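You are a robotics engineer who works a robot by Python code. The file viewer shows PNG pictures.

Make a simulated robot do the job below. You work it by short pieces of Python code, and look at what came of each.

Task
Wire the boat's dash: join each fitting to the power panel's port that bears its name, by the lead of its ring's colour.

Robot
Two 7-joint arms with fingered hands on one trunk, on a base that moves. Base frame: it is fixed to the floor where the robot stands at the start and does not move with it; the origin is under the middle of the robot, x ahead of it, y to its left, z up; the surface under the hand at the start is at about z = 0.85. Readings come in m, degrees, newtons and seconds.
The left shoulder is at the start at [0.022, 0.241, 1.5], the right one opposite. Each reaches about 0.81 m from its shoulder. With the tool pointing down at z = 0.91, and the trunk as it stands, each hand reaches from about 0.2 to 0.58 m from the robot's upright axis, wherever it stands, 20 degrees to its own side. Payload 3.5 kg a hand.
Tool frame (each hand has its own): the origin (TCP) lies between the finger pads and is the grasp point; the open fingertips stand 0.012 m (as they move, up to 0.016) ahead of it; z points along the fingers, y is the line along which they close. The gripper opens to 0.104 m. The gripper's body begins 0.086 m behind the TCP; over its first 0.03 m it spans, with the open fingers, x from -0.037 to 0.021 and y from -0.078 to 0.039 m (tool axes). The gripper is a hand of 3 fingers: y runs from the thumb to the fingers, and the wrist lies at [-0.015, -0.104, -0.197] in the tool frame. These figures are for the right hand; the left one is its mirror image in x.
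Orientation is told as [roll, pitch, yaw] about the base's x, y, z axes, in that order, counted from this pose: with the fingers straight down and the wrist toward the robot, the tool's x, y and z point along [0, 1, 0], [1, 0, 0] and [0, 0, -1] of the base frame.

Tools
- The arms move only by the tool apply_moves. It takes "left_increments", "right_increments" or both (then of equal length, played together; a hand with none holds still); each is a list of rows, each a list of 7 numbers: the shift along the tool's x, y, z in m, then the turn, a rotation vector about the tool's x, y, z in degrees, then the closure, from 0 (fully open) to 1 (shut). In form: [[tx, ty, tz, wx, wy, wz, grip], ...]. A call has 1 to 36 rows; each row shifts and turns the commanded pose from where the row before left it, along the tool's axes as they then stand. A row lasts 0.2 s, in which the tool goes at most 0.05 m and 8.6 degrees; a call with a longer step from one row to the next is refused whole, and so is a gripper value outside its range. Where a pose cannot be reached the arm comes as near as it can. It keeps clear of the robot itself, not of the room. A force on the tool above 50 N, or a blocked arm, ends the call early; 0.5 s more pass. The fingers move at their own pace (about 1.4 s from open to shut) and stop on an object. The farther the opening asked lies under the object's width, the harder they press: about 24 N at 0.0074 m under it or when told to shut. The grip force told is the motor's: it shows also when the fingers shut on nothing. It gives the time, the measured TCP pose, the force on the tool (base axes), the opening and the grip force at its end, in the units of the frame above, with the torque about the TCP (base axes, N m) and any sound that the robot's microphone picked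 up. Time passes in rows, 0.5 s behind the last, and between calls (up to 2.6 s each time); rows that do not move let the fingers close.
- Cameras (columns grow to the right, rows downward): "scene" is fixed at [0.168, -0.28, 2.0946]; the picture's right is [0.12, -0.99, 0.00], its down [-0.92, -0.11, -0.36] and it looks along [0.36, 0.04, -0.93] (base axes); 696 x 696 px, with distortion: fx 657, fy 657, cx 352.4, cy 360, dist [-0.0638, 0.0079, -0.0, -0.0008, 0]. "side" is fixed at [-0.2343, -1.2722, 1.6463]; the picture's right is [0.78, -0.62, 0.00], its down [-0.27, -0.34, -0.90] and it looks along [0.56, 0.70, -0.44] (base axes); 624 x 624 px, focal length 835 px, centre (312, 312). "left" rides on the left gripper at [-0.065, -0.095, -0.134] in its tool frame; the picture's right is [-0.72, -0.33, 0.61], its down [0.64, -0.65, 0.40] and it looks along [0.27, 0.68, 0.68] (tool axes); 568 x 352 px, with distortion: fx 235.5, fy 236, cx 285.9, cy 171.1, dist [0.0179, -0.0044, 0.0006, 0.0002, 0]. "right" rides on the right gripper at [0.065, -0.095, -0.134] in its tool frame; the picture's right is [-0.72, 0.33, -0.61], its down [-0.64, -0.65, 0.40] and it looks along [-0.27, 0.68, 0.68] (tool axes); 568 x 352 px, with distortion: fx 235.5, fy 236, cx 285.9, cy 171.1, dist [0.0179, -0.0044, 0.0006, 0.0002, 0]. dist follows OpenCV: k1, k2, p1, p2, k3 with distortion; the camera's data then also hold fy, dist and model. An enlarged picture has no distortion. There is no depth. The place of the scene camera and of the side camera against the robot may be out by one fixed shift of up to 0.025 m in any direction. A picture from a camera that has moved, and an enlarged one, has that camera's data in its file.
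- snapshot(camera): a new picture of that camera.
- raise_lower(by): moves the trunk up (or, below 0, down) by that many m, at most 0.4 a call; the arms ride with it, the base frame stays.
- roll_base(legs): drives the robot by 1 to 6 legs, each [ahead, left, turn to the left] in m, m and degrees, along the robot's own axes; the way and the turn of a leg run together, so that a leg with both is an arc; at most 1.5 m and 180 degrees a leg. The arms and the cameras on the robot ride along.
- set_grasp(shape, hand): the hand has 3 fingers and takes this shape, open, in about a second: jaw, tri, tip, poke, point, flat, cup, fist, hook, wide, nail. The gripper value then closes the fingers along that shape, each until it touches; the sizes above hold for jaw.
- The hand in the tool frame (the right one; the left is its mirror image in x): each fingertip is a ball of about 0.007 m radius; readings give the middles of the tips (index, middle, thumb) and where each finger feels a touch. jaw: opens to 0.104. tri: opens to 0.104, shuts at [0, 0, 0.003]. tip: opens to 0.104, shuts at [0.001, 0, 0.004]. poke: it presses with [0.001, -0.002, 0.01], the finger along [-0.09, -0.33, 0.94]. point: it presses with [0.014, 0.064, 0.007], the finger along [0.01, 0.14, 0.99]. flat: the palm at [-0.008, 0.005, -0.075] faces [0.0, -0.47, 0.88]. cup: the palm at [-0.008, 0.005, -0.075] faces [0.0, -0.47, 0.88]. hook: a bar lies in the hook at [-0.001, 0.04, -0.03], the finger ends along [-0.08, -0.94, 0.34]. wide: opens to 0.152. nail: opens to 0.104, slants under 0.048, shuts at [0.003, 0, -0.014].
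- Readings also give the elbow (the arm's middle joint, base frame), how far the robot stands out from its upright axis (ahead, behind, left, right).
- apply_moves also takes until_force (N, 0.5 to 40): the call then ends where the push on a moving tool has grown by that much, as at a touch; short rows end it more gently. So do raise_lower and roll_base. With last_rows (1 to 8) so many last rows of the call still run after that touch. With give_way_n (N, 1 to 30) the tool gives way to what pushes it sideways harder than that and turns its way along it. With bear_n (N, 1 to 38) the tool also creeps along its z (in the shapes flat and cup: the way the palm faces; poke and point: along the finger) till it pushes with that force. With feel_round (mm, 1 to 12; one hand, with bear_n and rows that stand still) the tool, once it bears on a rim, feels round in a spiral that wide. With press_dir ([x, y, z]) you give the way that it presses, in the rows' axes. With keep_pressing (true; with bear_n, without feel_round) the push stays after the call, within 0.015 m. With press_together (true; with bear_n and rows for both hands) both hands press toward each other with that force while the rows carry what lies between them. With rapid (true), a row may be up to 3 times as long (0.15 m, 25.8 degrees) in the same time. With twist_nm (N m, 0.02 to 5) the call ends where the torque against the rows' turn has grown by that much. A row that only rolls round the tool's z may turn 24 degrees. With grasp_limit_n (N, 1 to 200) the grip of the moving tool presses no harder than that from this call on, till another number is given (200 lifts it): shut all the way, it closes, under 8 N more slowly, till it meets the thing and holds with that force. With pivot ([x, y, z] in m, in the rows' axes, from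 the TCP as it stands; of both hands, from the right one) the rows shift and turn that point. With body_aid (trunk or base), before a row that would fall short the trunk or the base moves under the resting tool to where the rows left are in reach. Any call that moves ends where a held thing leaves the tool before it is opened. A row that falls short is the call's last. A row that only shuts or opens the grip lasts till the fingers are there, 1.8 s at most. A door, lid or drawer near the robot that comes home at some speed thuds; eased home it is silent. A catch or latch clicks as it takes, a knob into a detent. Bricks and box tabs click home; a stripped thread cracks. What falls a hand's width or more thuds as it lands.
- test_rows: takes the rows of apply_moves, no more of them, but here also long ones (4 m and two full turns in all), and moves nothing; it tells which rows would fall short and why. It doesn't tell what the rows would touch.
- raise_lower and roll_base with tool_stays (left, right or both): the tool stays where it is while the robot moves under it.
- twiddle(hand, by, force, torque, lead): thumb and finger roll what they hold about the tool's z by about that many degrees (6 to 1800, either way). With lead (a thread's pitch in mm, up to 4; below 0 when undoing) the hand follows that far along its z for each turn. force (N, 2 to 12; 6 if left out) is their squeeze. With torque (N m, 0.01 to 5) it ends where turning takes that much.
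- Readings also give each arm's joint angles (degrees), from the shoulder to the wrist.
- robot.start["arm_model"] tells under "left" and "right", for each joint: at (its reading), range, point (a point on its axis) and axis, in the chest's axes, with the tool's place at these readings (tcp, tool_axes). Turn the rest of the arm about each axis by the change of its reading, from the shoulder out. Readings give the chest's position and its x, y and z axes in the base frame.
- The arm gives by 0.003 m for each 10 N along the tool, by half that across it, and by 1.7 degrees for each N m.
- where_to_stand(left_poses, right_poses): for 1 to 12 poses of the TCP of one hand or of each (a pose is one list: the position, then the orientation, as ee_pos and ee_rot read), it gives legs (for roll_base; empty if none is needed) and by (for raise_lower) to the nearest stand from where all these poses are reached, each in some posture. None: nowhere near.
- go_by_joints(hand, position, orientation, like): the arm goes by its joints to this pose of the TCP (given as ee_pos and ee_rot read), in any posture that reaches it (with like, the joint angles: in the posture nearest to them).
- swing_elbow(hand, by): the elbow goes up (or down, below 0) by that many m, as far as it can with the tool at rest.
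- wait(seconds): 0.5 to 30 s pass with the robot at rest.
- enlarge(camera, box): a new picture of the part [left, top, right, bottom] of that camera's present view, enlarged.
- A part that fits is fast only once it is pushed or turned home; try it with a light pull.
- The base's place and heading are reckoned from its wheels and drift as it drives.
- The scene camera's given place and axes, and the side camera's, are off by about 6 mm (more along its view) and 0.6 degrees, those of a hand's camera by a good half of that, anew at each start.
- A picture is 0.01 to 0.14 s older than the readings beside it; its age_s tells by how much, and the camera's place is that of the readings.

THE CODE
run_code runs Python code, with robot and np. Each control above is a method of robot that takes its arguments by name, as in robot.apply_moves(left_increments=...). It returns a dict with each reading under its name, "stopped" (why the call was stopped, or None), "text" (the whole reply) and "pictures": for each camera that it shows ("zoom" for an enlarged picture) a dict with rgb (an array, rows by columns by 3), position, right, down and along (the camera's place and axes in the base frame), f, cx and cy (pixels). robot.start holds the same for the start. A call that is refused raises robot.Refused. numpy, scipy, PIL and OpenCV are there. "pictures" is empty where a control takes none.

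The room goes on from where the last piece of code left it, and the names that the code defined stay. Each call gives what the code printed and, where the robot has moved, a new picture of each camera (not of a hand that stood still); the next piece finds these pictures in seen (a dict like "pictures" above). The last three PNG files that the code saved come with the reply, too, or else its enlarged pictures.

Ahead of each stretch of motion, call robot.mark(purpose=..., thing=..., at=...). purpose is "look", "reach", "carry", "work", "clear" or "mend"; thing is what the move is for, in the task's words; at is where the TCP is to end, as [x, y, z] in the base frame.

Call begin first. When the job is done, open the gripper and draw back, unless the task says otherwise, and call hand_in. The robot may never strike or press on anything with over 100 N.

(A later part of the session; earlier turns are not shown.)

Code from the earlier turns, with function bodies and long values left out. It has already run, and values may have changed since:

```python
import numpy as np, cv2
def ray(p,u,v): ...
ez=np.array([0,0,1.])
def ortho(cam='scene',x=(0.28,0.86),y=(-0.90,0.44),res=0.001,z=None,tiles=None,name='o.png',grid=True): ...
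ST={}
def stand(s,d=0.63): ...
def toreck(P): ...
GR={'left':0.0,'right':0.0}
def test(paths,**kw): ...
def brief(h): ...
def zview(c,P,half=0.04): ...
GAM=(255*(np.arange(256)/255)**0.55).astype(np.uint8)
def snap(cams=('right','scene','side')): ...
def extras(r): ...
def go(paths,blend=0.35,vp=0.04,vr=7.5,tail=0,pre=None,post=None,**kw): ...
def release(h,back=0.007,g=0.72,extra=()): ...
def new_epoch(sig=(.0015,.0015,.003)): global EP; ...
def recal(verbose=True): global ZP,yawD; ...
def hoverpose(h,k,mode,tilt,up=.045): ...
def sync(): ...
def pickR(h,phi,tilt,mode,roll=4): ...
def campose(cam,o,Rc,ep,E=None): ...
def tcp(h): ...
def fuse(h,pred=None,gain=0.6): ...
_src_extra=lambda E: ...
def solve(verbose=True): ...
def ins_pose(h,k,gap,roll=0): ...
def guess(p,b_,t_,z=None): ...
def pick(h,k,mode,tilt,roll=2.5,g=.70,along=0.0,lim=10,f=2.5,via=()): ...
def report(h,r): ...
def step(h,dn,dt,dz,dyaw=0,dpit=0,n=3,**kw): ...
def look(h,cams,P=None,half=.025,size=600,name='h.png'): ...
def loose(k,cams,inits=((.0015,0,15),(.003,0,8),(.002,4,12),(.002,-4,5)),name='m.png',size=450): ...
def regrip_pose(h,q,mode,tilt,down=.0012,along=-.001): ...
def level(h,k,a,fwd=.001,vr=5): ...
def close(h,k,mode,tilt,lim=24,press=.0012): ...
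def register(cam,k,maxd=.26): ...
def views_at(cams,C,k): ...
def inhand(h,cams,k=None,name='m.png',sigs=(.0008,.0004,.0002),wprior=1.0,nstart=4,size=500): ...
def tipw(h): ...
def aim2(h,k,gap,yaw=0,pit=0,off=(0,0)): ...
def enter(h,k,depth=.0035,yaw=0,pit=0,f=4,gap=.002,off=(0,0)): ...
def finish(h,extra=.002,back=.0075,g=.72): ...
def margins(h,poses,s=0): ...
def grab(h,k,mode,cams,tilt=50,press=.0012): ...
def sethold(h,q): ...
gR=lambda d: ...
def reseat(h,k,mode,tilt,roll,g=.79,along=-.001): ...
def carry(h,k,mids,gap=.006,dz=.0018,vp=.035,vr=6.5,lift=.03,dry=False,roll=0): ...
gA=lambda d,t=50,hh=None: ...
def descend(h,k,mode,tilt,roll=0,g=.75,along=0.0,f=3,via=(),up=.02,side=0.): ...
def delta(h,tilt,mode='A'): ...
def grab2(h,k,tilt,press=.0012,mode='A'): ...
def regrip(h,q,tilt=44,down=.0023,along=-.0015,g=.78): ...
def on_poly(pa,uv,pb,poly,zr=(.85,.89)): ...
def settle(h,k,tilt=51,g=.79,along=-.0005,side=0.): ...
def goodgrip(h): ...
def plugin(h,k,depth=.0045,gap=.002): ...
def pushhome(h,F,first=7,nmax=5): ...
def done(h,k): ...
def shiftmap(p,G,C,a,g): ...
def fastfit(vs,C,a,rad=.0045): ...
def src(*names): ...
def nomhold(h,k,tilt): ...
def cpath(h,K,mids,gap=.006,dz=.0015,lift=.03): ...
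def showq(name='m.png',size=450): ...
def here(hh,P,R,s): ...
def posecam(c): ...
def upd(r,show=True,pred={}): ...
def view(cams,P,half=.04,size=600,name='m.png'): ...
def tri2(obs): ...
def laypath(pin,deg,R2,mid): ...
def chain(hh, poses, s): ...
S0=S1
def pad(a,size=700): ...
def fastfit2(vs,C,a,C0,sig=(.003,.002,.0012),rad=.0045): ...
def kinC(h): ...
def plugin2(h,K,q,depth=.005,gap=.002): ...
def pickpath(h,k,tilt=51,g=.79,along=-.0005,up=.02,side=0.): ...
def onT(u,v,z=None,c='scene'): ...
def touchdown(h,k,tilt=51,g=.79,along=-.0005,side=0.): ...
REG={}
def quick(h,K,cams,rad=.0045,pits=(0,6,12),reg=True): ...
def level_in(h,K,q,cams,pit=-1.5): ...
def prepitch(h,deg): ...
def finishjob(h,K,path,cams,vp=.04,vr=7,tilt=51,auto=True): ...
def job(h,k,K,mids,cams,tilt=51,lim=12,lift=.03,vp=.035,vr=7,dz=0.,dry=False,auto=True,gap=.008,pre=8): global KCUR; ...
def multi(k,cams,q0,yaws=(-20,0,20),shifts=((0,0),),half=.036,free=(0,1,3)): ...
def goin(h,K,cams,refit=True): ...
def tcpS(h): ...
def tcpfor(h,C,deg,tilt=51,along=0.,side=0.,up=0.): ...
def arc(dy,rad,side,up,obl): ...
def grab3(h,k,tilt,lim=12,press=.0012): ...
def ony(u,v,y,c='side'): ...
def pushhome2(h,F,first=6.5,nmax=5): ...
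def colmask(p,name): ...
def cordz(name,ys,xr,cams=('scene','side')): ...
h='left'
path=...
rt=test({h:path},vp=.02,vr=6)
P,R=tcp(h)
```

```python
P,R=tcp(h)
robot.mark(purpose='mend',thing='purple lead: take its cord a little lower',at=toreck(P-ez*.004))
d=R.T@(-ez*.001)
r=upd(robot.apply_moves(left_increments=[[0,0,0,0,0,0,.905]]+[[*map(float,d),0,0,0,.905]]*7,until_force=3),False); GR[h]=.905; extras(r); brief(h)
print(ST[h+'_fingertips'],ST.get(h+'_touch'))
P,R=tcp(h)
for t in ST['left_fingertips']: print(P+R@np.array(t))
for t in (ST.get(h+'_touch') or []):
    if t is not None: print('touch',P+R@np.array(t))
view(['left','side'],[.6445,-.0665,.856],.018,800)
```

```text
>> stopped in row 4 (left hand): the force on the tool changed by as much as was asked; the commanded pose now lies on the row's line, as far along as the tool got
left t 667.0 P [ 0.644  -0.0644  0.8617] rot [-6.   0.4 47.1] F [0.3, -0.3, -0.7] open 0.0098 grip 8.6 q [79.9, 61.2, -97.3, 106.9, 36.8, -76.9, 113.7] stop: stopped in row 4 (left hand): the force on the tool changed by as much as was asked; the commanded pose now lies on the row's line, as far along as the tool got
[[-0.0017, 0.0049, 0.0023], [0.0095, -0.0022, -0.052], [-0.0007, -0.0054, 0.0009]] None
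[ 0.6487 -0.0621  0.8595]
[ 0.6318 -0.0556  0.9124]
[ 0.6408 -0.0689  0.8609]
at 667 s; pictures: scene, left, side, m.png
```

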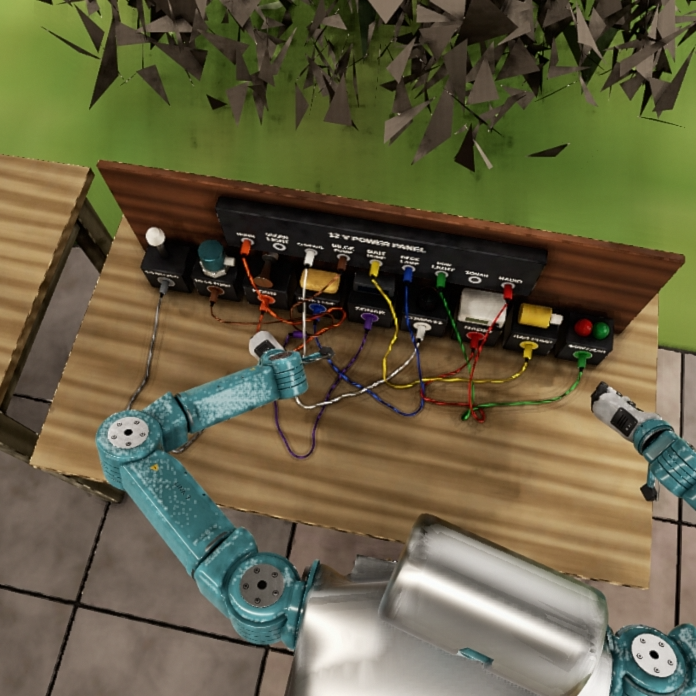

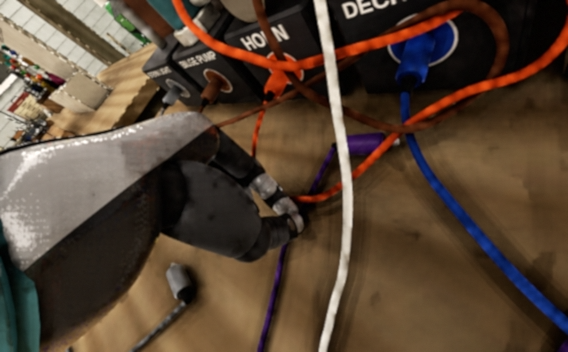

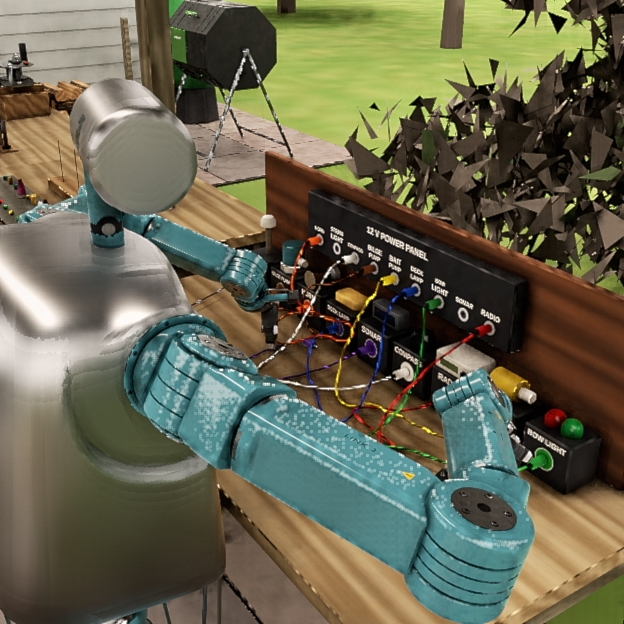

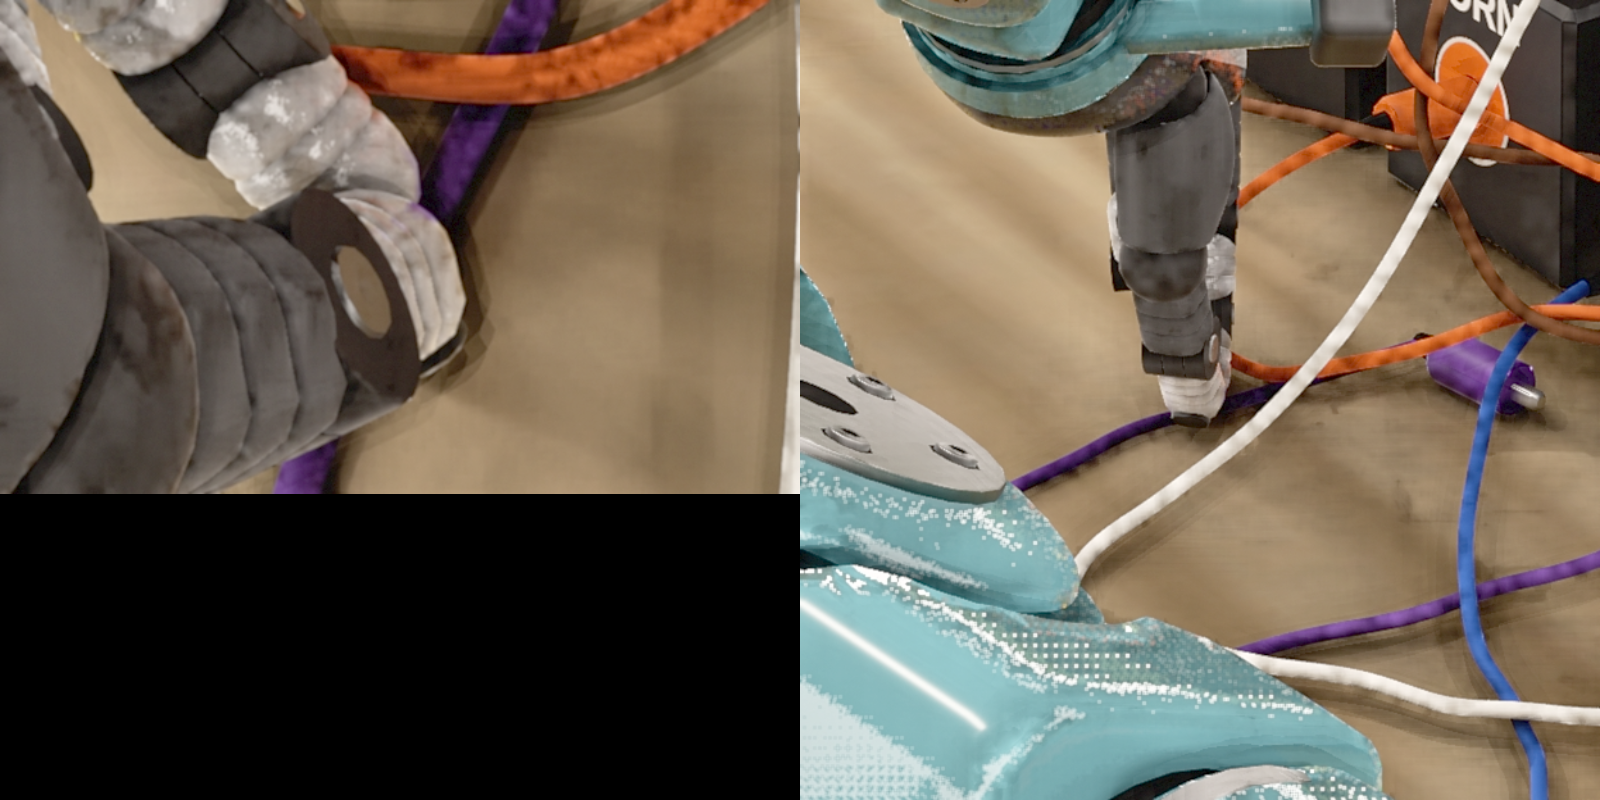

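```python
path=[(np.array([.616,-.072,.868]),gA(137,-6),.905)]
robot.mark(purpose='carry',thing='purple lead: draw its free plug out from under the white cord',at=toreck(path[-1][0]))
r=go({h:path},vp=.008,vr=6,tail=1)
print(ST[h+'_fingertips'],ST.get(h+'_touch'))
snap(('left','scene','side'))
view(['left','side'],[.645,-.075,.86],.06,800)
```

```text
>> stopped in row 3 (left hand): the held thing left the tool; the commanded pose is now the measured one
left t 668.0 P [ 0.6409 -0.0656  0.8629] rot [-6.   0.4 47.1] F [-0.8, 1.0, 1.2] open 0.0103 grip 0.0 q [79.7, 61.5, -96.9, 107.9, 36.6, -77.6, 114.0] stop: stopped in row 3 (left hand): the held thing left the tool; the commanded pose is now the measured one
   err mm [24.9  6.4 -5.1] deg [-0.29  0.27  0.08] 7 rows; elbow [0.3722, 0.078, 1.1524]
[[-0.0006, 0.013, 0.0041], [0.0085, -0.004, -0.0469], [-0.0006, -0.0125, 0.0027]] None
at 668 s; pictures: scene, left, side, m.png
```

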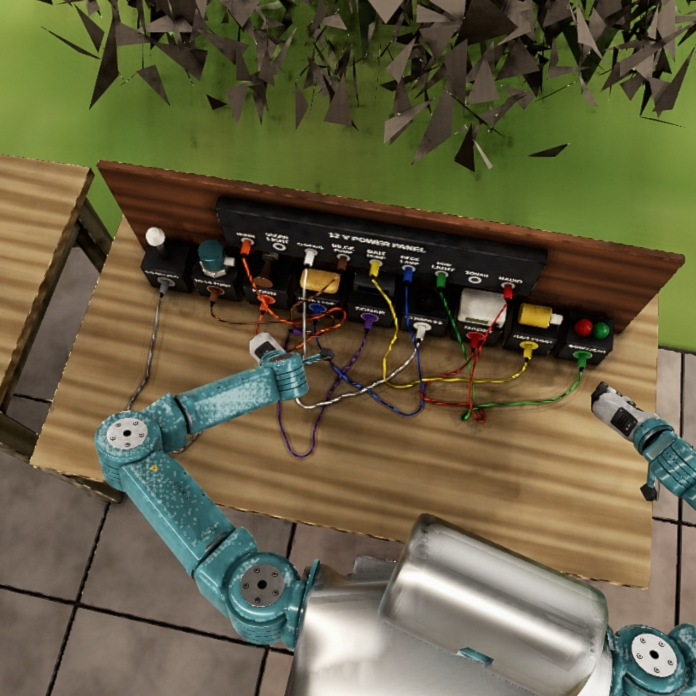

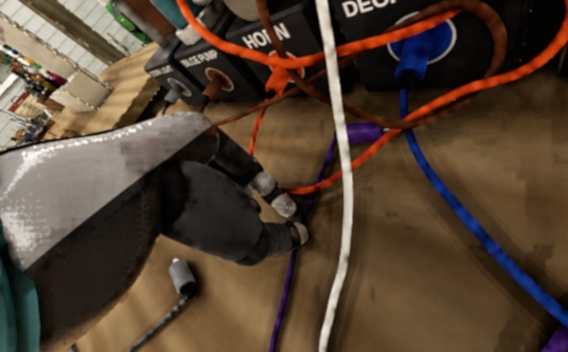

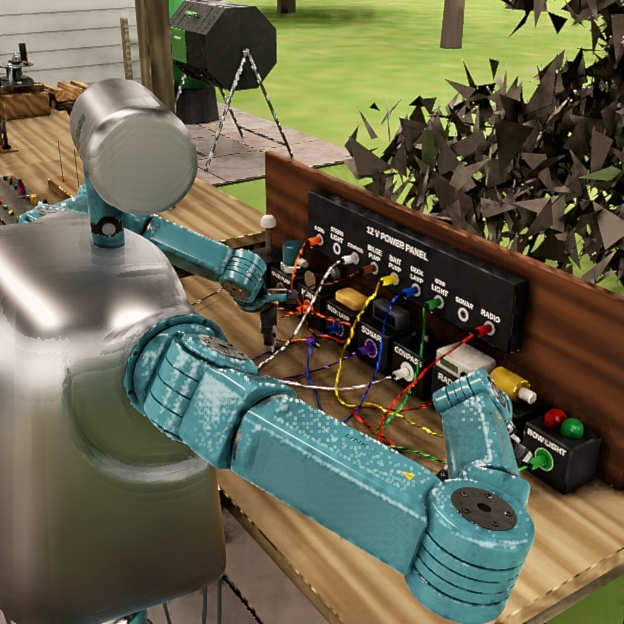

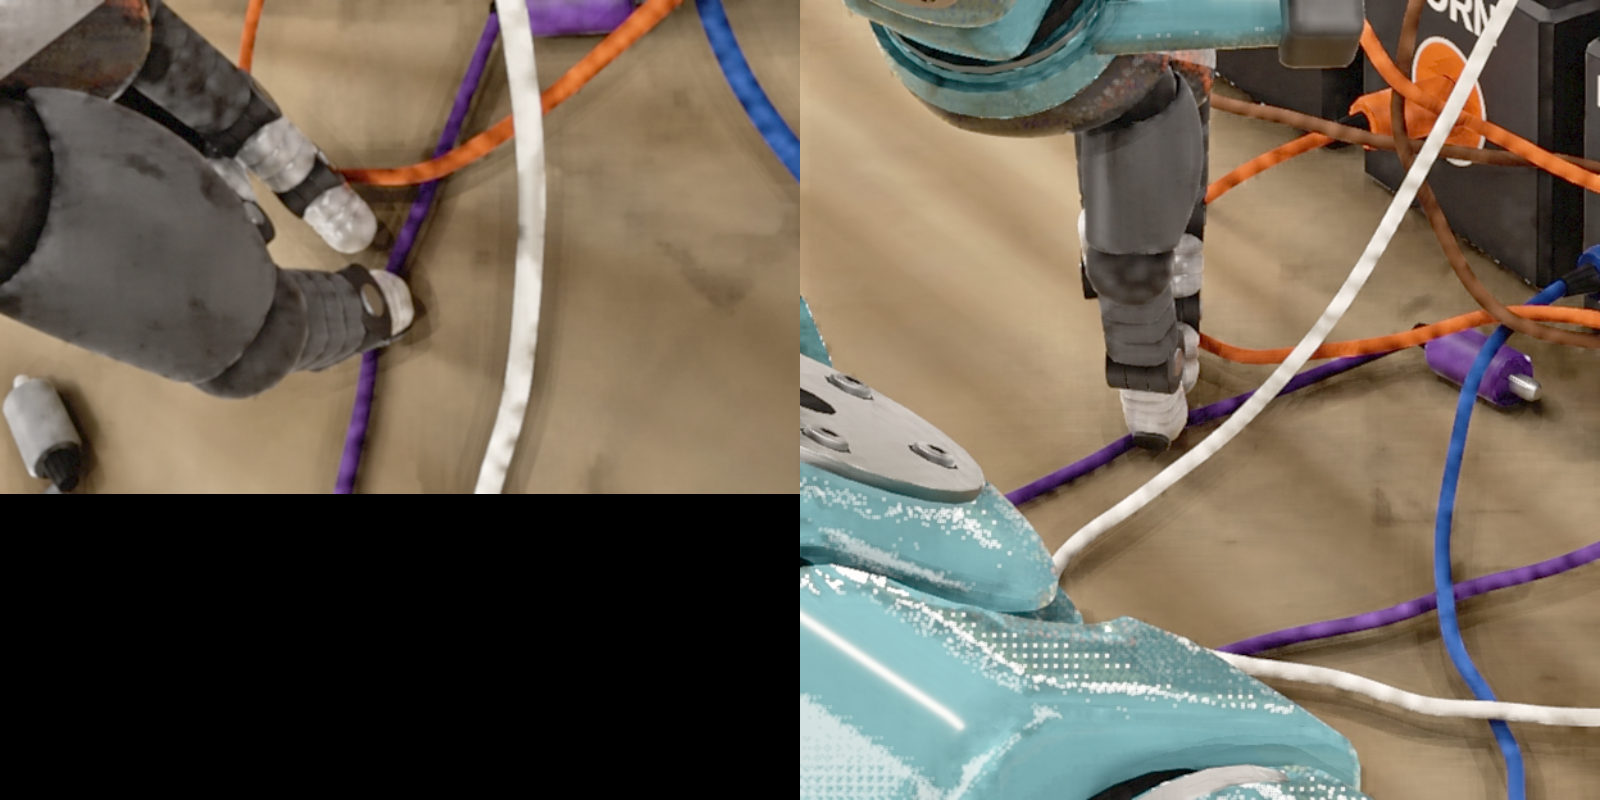

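```python
sync()
def purplepts(c,P,half,z=.8522):
    v=zview(c,np.array(P),half); a=v['rgb'].astype(int); hsv=cv2.cvtColor(GAM[v['rgb']],cv2.COLOR_RGB2HSV)
    m=(hsv[...,0]>125)&(hsv[...,0]<155)&(hsv[...,1]>90)
    vv,uu=np.nonzero(m); out=[]
    for u_,v_ in list(zip(uu,vv))[::3]:
        d=ray(v,u_,v_); d=np.array(d[-1] if isinstance(d,tuple) else d); out.append(v['position']+d*((z-v['position'][2])/d[2]))
    return np.array(out)
for c in ['left','side']:
    pts=purplepts(c,[.64,-.07,.852],.09)
    print(c,len(pts))
    for x in np.arange(.57,.72,.01):
        s=pts[(abs(pts[:,0]-x)<.003)&(pts[:,1]>-.11)]
        if len(s): print('  x %.2f y %.4f  (%.4f..%.4f) n %d'%(x,np.median(s[:,1]),s[:,1].min(),s[:,1].max(),len(s)))
P,R=tcp(h)
for t in ST['left_fingertips']: print(P+R@np.array(t))
print(onT(35,467,.85),onT(648,587,.85),stand(S0),REG)
_=ortho(x=(0.28,0.86),y=(-0.40,0.24),res=0.0006)
```

```text
left 997
  x 0.57 y -0.0781  (-0.0802..-0.0761) n 42
  x 0.58 y -0.0773  (-0.0790..-0.0752) n 39
  x 0.59 y -0.0765  (-0.0785..-0.0742) n 40
  x 0.60 y -0.0749  (-0.0769..-0.0728) n 32
  x 0.61 y -0.0735  (-0.0756..-0.0717) n 31
  x 0.62 y -0.0720  (-0.0736..-0.0703) n 16
  x 0.64 y -0.0693  (-0.0705..-0.0686) n 6
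  x 0.65 y -0.0703  (-0.0728..-0.0676) n 29
  x 0.66 y -0.0712  (-0.0733..-0.0692) n 27
  x 0.67 y 0.0402  (0.0402..0.0402) n 1
  x 0.68 y -0.0726  (-0.0743..-0.0709) n 18
  x 0.69 y -0.0737  (-0.0757..-0.0718) n 22
  x 0.70 y -0.0738  (-0.0757..-0.0718) n 24
  x 0.71 y -0.0891  (-0.1070..-0.0728) n 44
  x 0.72 y -0.0999  (-0.1097..-0.0847) n 123
side 2380
  x 0.59 y -0.0768  (-0.0800..-0.0738) n 57
  x 0.60 y -0.0754  (-0.0788..-0.0727) n 49
  x 0.61 y -0.0740  (-0.0771..-0.0710) n 49
  x 0.62 y -0.0720  (-0.0748..-0.0689) n 44
  x 0.63 y -0.0691  (-0.0701..-0.0682) n 4
  x 0.64 y -0.0734  (-0.0734..-0.0734) n 1
  x 0.65 y -0.0706  (-0.0741..-0.0677) n 49
  x 0.66 y -0.0702  (-0.0733..-0.0680) n 37
  x 0.68 y -0.0721  (-0.0744..-0.0687) n 39
  x 0.69 y -0.0714  (-0.0743..-0.0685) n 46
  x 0.70 y -0.0716  (-0.0737..-0.0682) n 35
  x 0.72 y -0.0899  (-0.1100..-0.0753) n 223
[ 0.6505 -0.0568  0.8588]
[ 0.6286 -0.0592  0.9087]
[ 0.633  -0.0754  0.8604]
[0.3787 0.3766 0.85  ] [ 0.2827 -0.8011  0.85  ] [ 0.103  -0.3975  0.    ] {'left': array([0., 0., 0.]), 'right': array([0., 0., 0.])}
at 668 s; pictures: o.png
```

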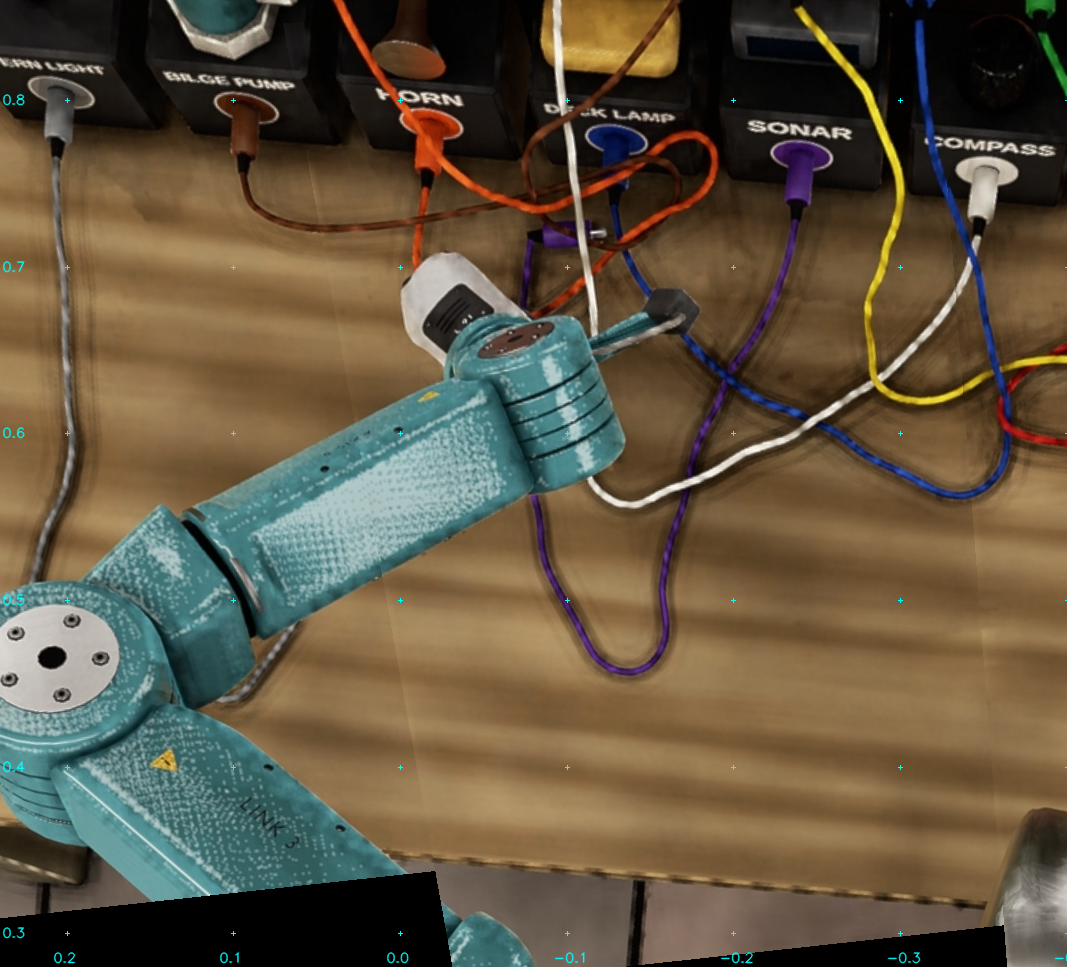

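```python
Rn=gA(180,-3); C=np.array([.595,-.0758,.8575]); G=C-Rn@np.array([-.0005,-.0003,.0035]); print(G)
P,R=tcp(h)
path=[(P+ez*.012+np.array([-.004,0,0]),R,.88),(G+ez*.016,Rn,.86),(G+ez*.005,Rn,.86)]
drag=[(G+np.array([-.02,.004,.006]),Rn,.99),(np.array([.50,-.055,.868]),gA(176,-3),.99),(np.array([.42,-.04,.866]),gA(172,-3),.99)]
rt=test({h:path+drag},vp=.02,vr=7)
if 'every row is in reach' in rt['text']:
    robot.mark(purpose='mend',thing='purple lead: take its cord anew',at=toreck(G))
    r=go({h:path},vp=.02,vr=7)
    P,R=tcp(h); d=G-ez*.004-P; n=7; dh=d*[1,1,0]; dv=d*[0,0,1]
    r=upd(robot.apply_moves(left_increments=[[*map(float,R.T@(dv/n+(dh if i==0 else 0))),0,0,0,.86] for i in range(n)],until_force=2.5),False); extras(r); brief(h)
    print(ST[h+'_fingertips'],ST.get(h+'_touch'))
    P,R=tcp(h)
    for t in ST['left_fingertips']: print(P+R@np.array(t))
    for t in (ST.get(h+'_touch') or []):
        if t is not None: print('touch',P+R@np.array(t))
    view(['left','side'],C,.03,800)
```

```text
[ 0.5943 -0.0755  0.861 ]
18 rows: every row is in reach | left fingertips at the last pose, as now bent (base frame): [[0.425, -0.03, 0.862], [0.41, -0.044, 0.912], [0.421, -0.053, 0.863]]
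left t 670.6 P [ 0.5943 -0.076   0.8657] rot [-3.1 -0.2 90.2] F [-0.7, -0.5, -0.2] open 0.0149 grip 0.0 q [76.4, 49.9, -90.1, 102.5, 52.0, -108.3, 149.5] stop: None
   err mm [ 0.  -0.5 -0.3] deg [ 0.2  -0.1   0.18] 10 rows; elbow [0.4117, 0.0339, 1.1326]
  >> left_touch: [-, -, [-0.0024, -0.018, 0.0116]] | stopped in row 6 (left hand): the force on the tool changed by as much as was asked; the commanded pose now lies on the row's line, as far along as the tool got
left t 672.3 P [ 0.5938 -0.0756  0.8614] rot [-3.1 -0.1 90.2] F [0.6, -0.4, 1.0] open 0.0158 grip 0.1 q [75.9, 49.9, -90.2, 102.2, 51.6, -107.8, 149.5] stop: stopped in row 6 (left hand): the force on the tool changed by as much as was asked; the commanded pose now lies on the row's line, as far along as the tool got
[[0.0002, 0.0139, 0.0046], [0.0085, -0.004, -0.0469], [-0.0006, -0.0153, 0.0028]] [None, None, [-0.0024, -0.018, 0.0116]]
[ 0.5938 -0.0617  0.8568]
[ 0.5828 -0.0797  0.9078]
[ 0.5946 -0.0909  0.8586]
touch [ 0.5969 -0.0936  0.8499]
at 672 s; pictures: scene, left, side, m.png
```

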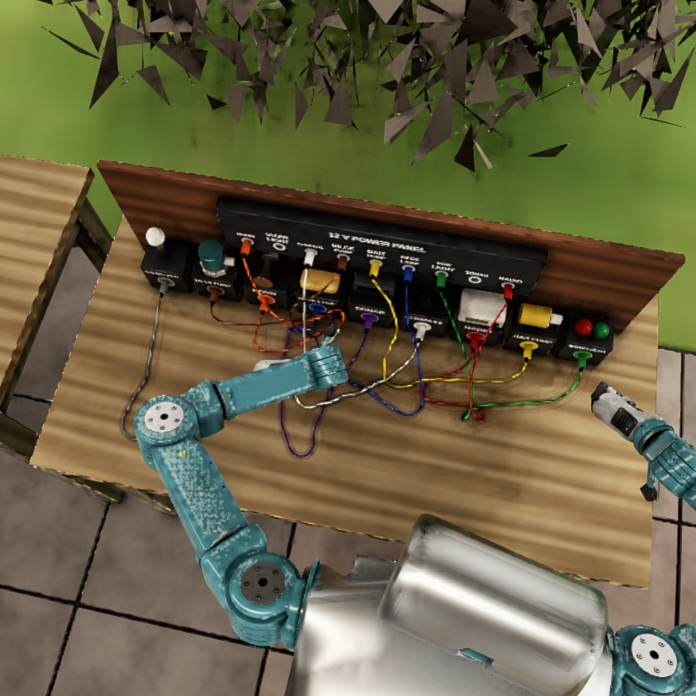

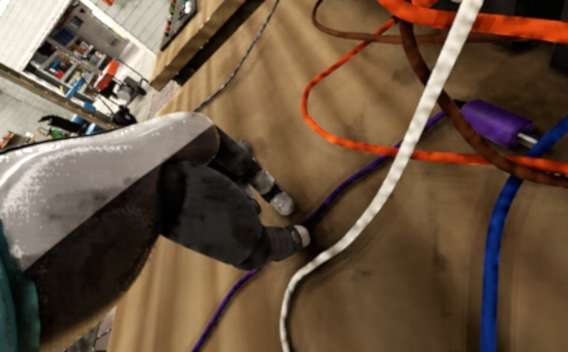

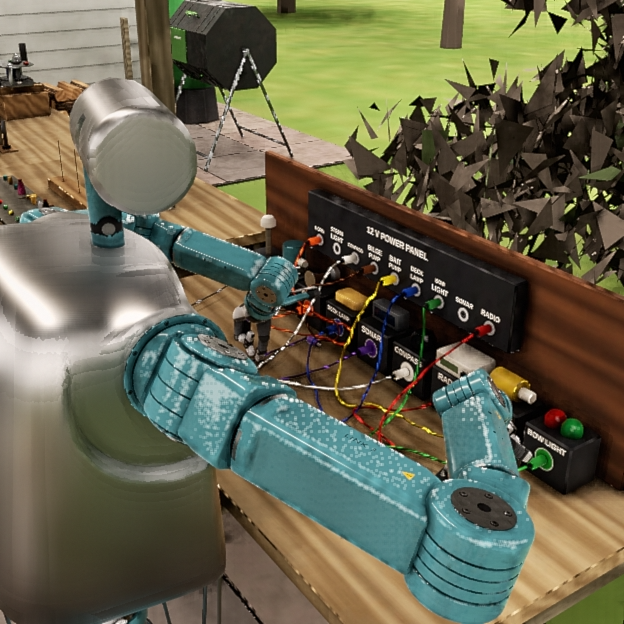

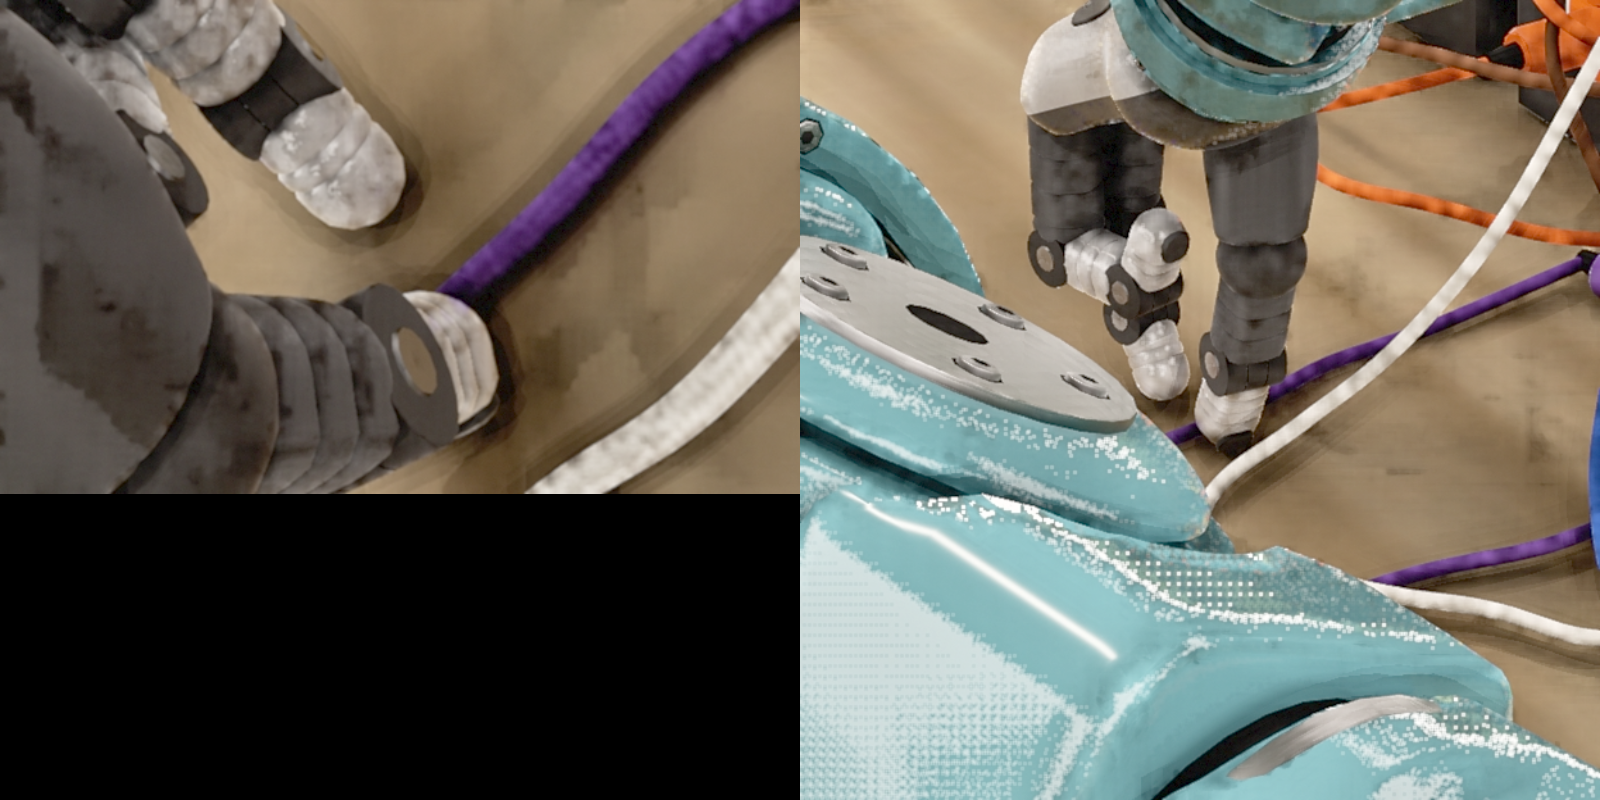

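```python
P,R=tcp(h); d=R.T@(-ez*.0005)
robot.mark(purpose='reach',thing='purple lead: pinch its cord',at=toreck(P))
r=upd(robot.apply_moves(left_increments=[[*map(float,d),0,0,0,.93],[0,0,0,0,0,0,.97],[0,0,0,0,0,0,.992]],grasp_limit_n=5),False); GR[h]=.992; extras(r); brief(h)
print(ST[h+'_fingertips'],ST.get(h+'_touch'))
P,R=tcp(h)
for t in ST['left_fingertips']: print(P+R@np.array(t))
for t in (ST.get(h+'_touch') or []):
    if t is not None: print('touch',P+R@np.array(t))
view(['left','side'],C,.03,800)
```

```text
>> stopped in row 2 (left hand): the held thing left the tool; the commanded pose is now the measured one
left t 673.9 P [ 0.594  -0.0753  0.861 ] rot [-3.1 -0.1 90.2] F [0.0, 0.1, -0.3] open 0.0081 grip 4.8 q [75.8, 49.9, -90.2, 102.1, 51.5, -107.7, 149.5] stop: stopped in row 2 (left hand): the held thing left the tool; the commanded pose is now the measured one
[[-0.0013, 0.0068, 0.0024], [0.0085, -0.0035, -0.0551], [-0.0002, -0.0067, 0.0026]] None
[ 0.5954 -0.0685  0.8587]
[ 0.5825 -0.079   0.9156]
[ 0.5944 -0.082   0.8584]
at 674 s; pictures: scene, left, side, m.png
```

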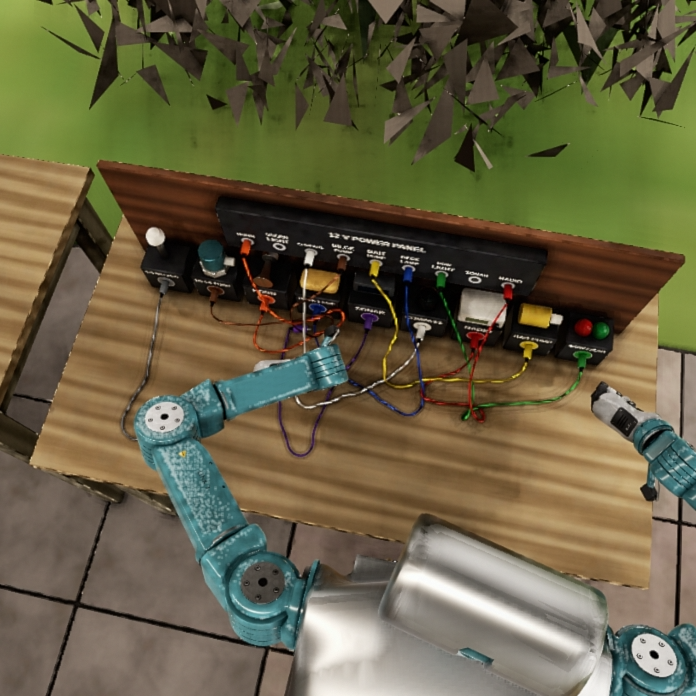

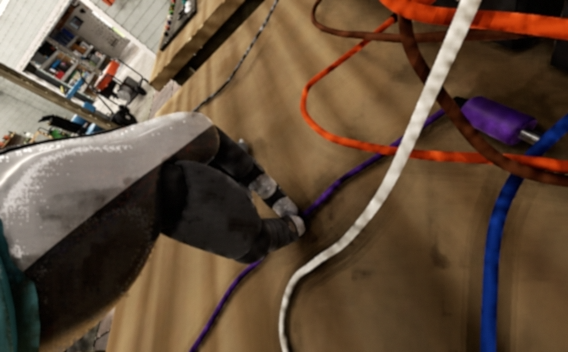

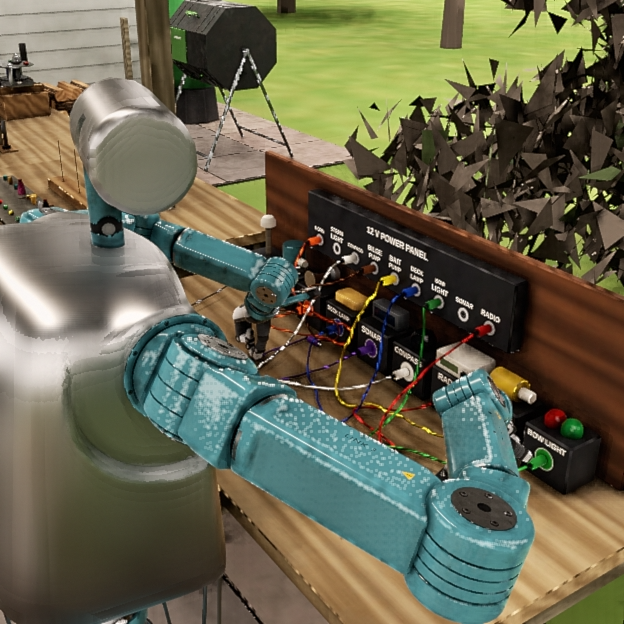

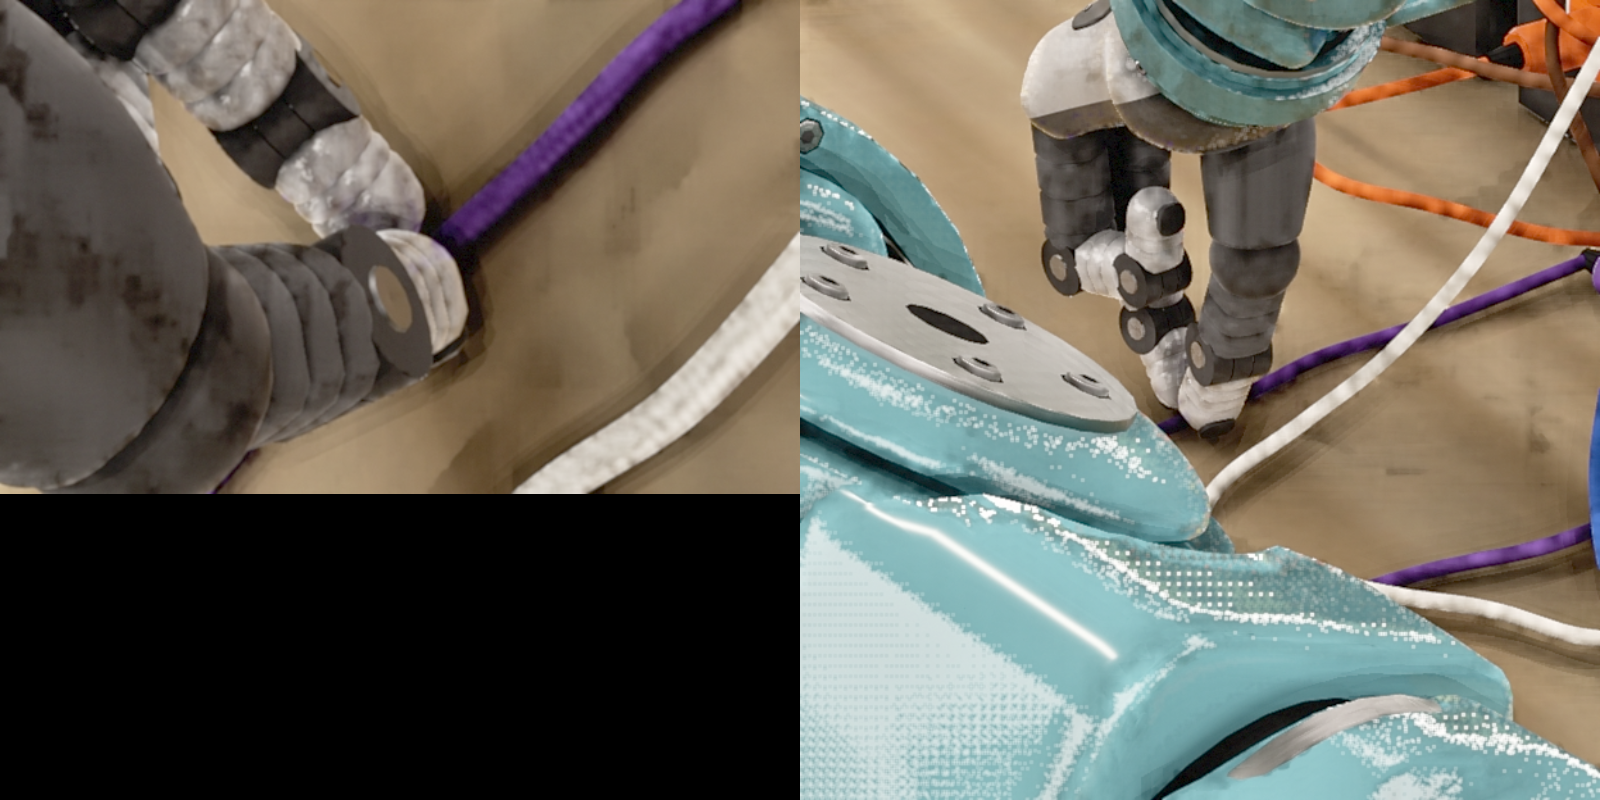

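```python
P,R=tcp(h); d=R.T@(-ez*.0006); GR[h]=.97
robot.mark(purpose='work',thing='purple lead: press on its cord to slide it',at=toreck(P-ez*.002))
r=upd(robot.apply_moves(left_increments=[[*map(float,d),0,0,0,.97]]*7,until_force=4),False); extras(r); brief(h)
print(ST[h+'_fingertips'],ST.get(h+'_touch'))
P,R=tcp(h)
for t in ST['left_fingertips']: print(P+R@np.array(t))
for t in (ST.get(h+'_touch') or []):
    if t is not None: print('touch',P+R@np.array(t))
view(['left','side'],C,.03,800)
```

```text
>> left_touch: [[-0.0025, 0.0049, 0.0088], -, -] | stopped in row 5 (left hand): the force on the tool changed by as much as was asked; the commanded pose now lies on the row's line, as far along as the tool got
left t 675.5 P [ 0.5942 -0.0753  0.8608] rot [-3.1 -0.2 90.2] F [-0.1, 0.9, 1.8] open 0.0029 grip 3.5 q [75.8, 49.8, -90.2, 102.0, 51.5, -107.8, 149.5] stop: stopped in row 5 (left hand): the force on the tool changed by as much as was asked; the commanded pose now lies on the row's line, as far along as the tool got
[[-0.0012, 0.0048, 0.0037], [0.0089, -0.0031, -0.0553], [0.0001, -0.0051, 0.0012]] [[-0.0025, 0.0049, 0.0088], None, None]
[ 0.5955 -0.0704  0.8572]
[ 0.5823 -0.0786  0.9155]
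[ 0.5941 -0.0803  0.8596]
touch [ 0.5971 -0.0703  0.8522]
at 675 s; pictures: scene, left, side, m.png
```

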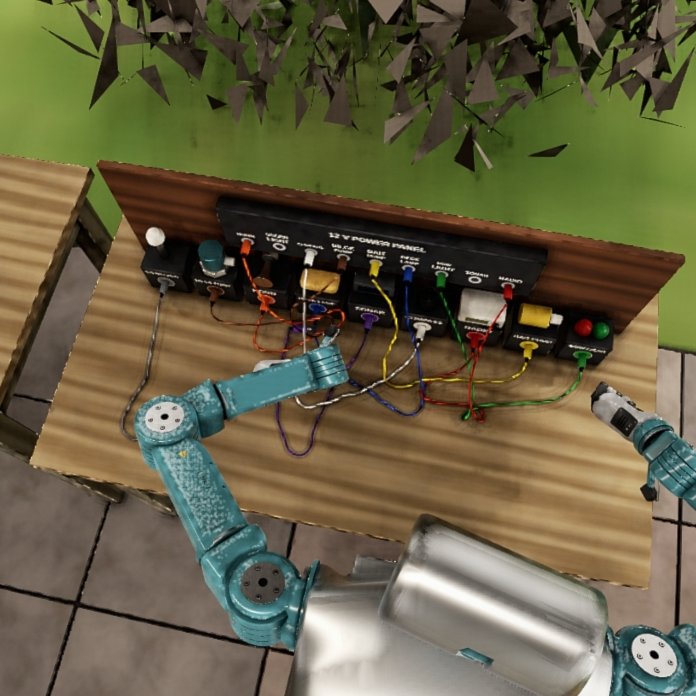

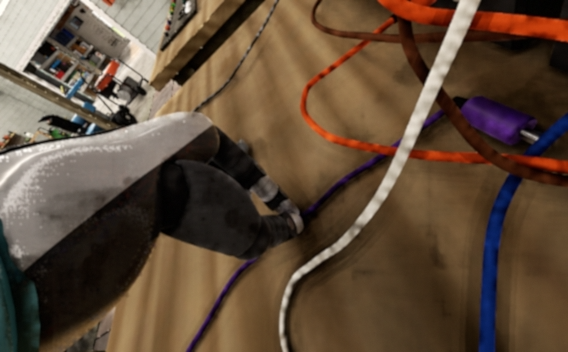

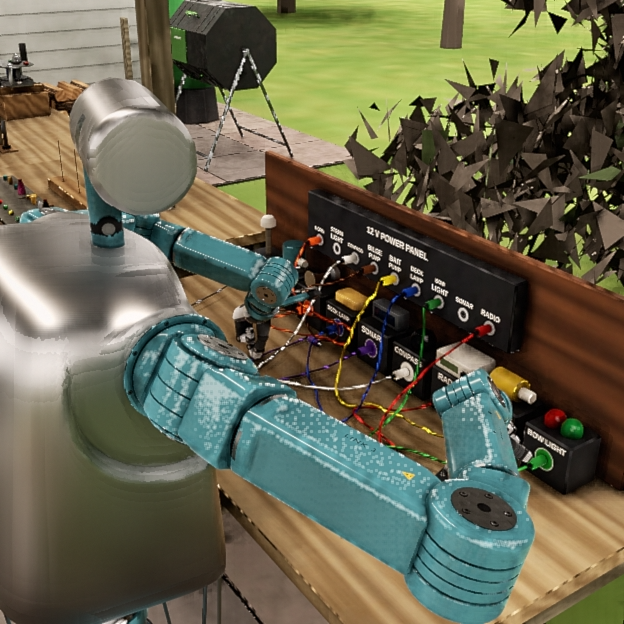

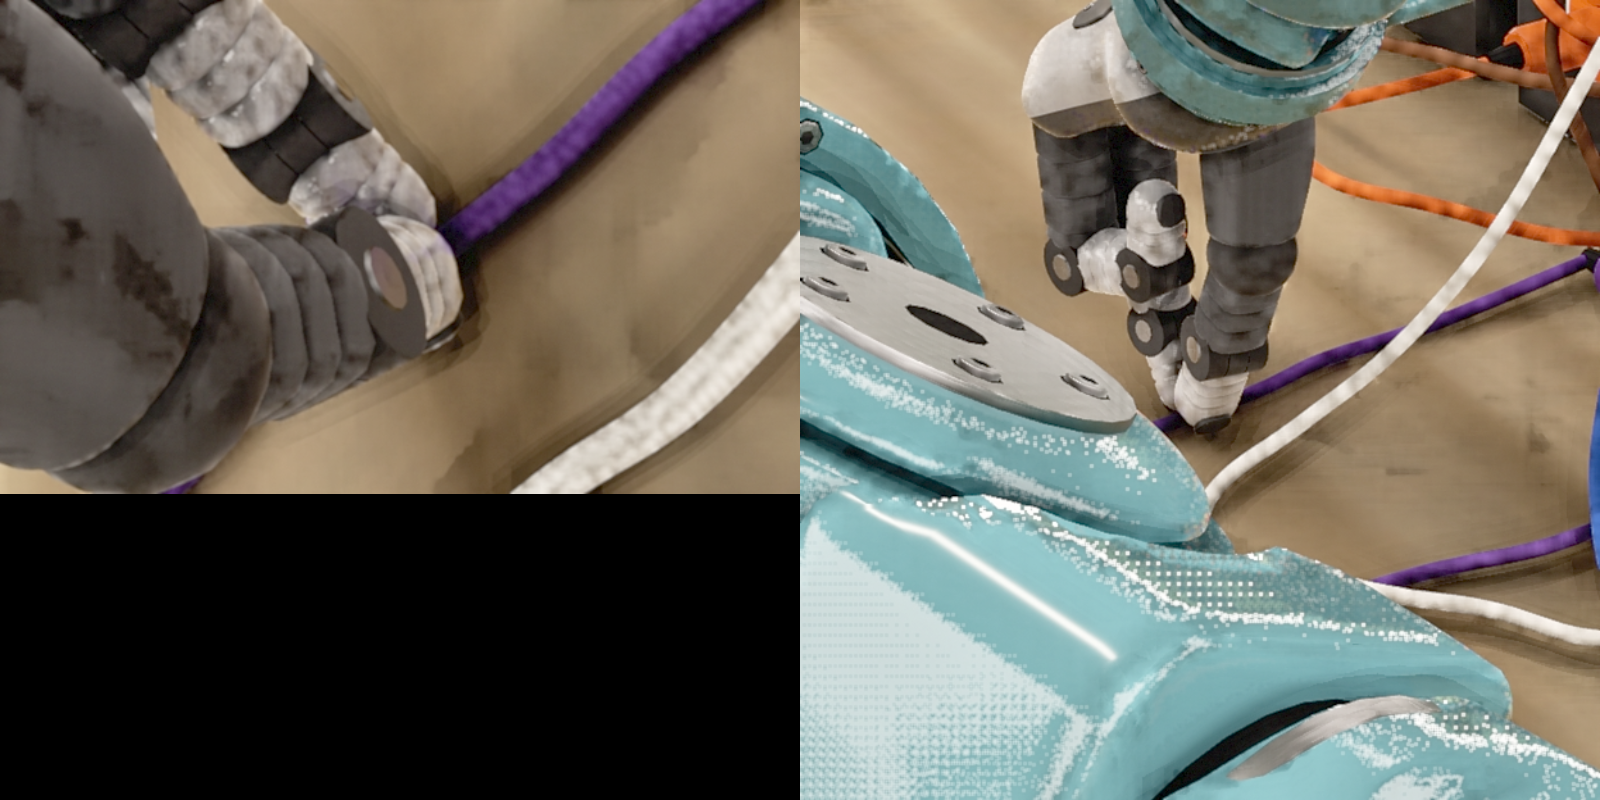

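```python
P,R=tcp(h); dd=np.array([-.035,.002,0]); d=R.T@dd/5
robot.mark(purpose='carry',thing='purple lead: draw its free plug out from under the other cords',at=toreck(P+dd))
r=upd(robot.apply_moves(left_increments=[[*map(float,d),0,0,0,.97]]*5,bear_n=3),False); extras(r); brief(h)
print(ST[h+'_fingertips'],ST.get(h+'_touch'))
P,R=tcp(h)
for t in (ST.get(h+'_touch') or []):
    if t is not None: print('touch',P+R@np.array(t))
snap(('left','scene','side'))
view(['left','side'],[.62,-.08,.855],.08,800)
```

```text
>> left_touch: [[-0.0042, 0.0081, 0.011], -, [-0.0036, -0.0052, 0.0076]]
left t 676.9 P [ 0.5604 -0.0729  0.8617] rot [-3.3 -0.2 90.1] F [1.3, -0.5, 4.2] open 0.0 grip 0.9 q [73.6, 53.7, -89.8, 110.8, 51.1, -109.9, 154.2] stop: None
[[-0.0012, 0.0079, 0.0039], [0.0095, -0.0035, -0.0486], [-0.0017, -0.0058, 0.0035]] [[-0.0042, 0.0081, 0.011], None, [-0.0036, -0.0052, 0.0076]]
touch [ 0.5652 -0.0647  0.8509]
touch [ 0.5644 -0.078   0.8543]
at 677 s; pictures: scene, left, side, m.png
```

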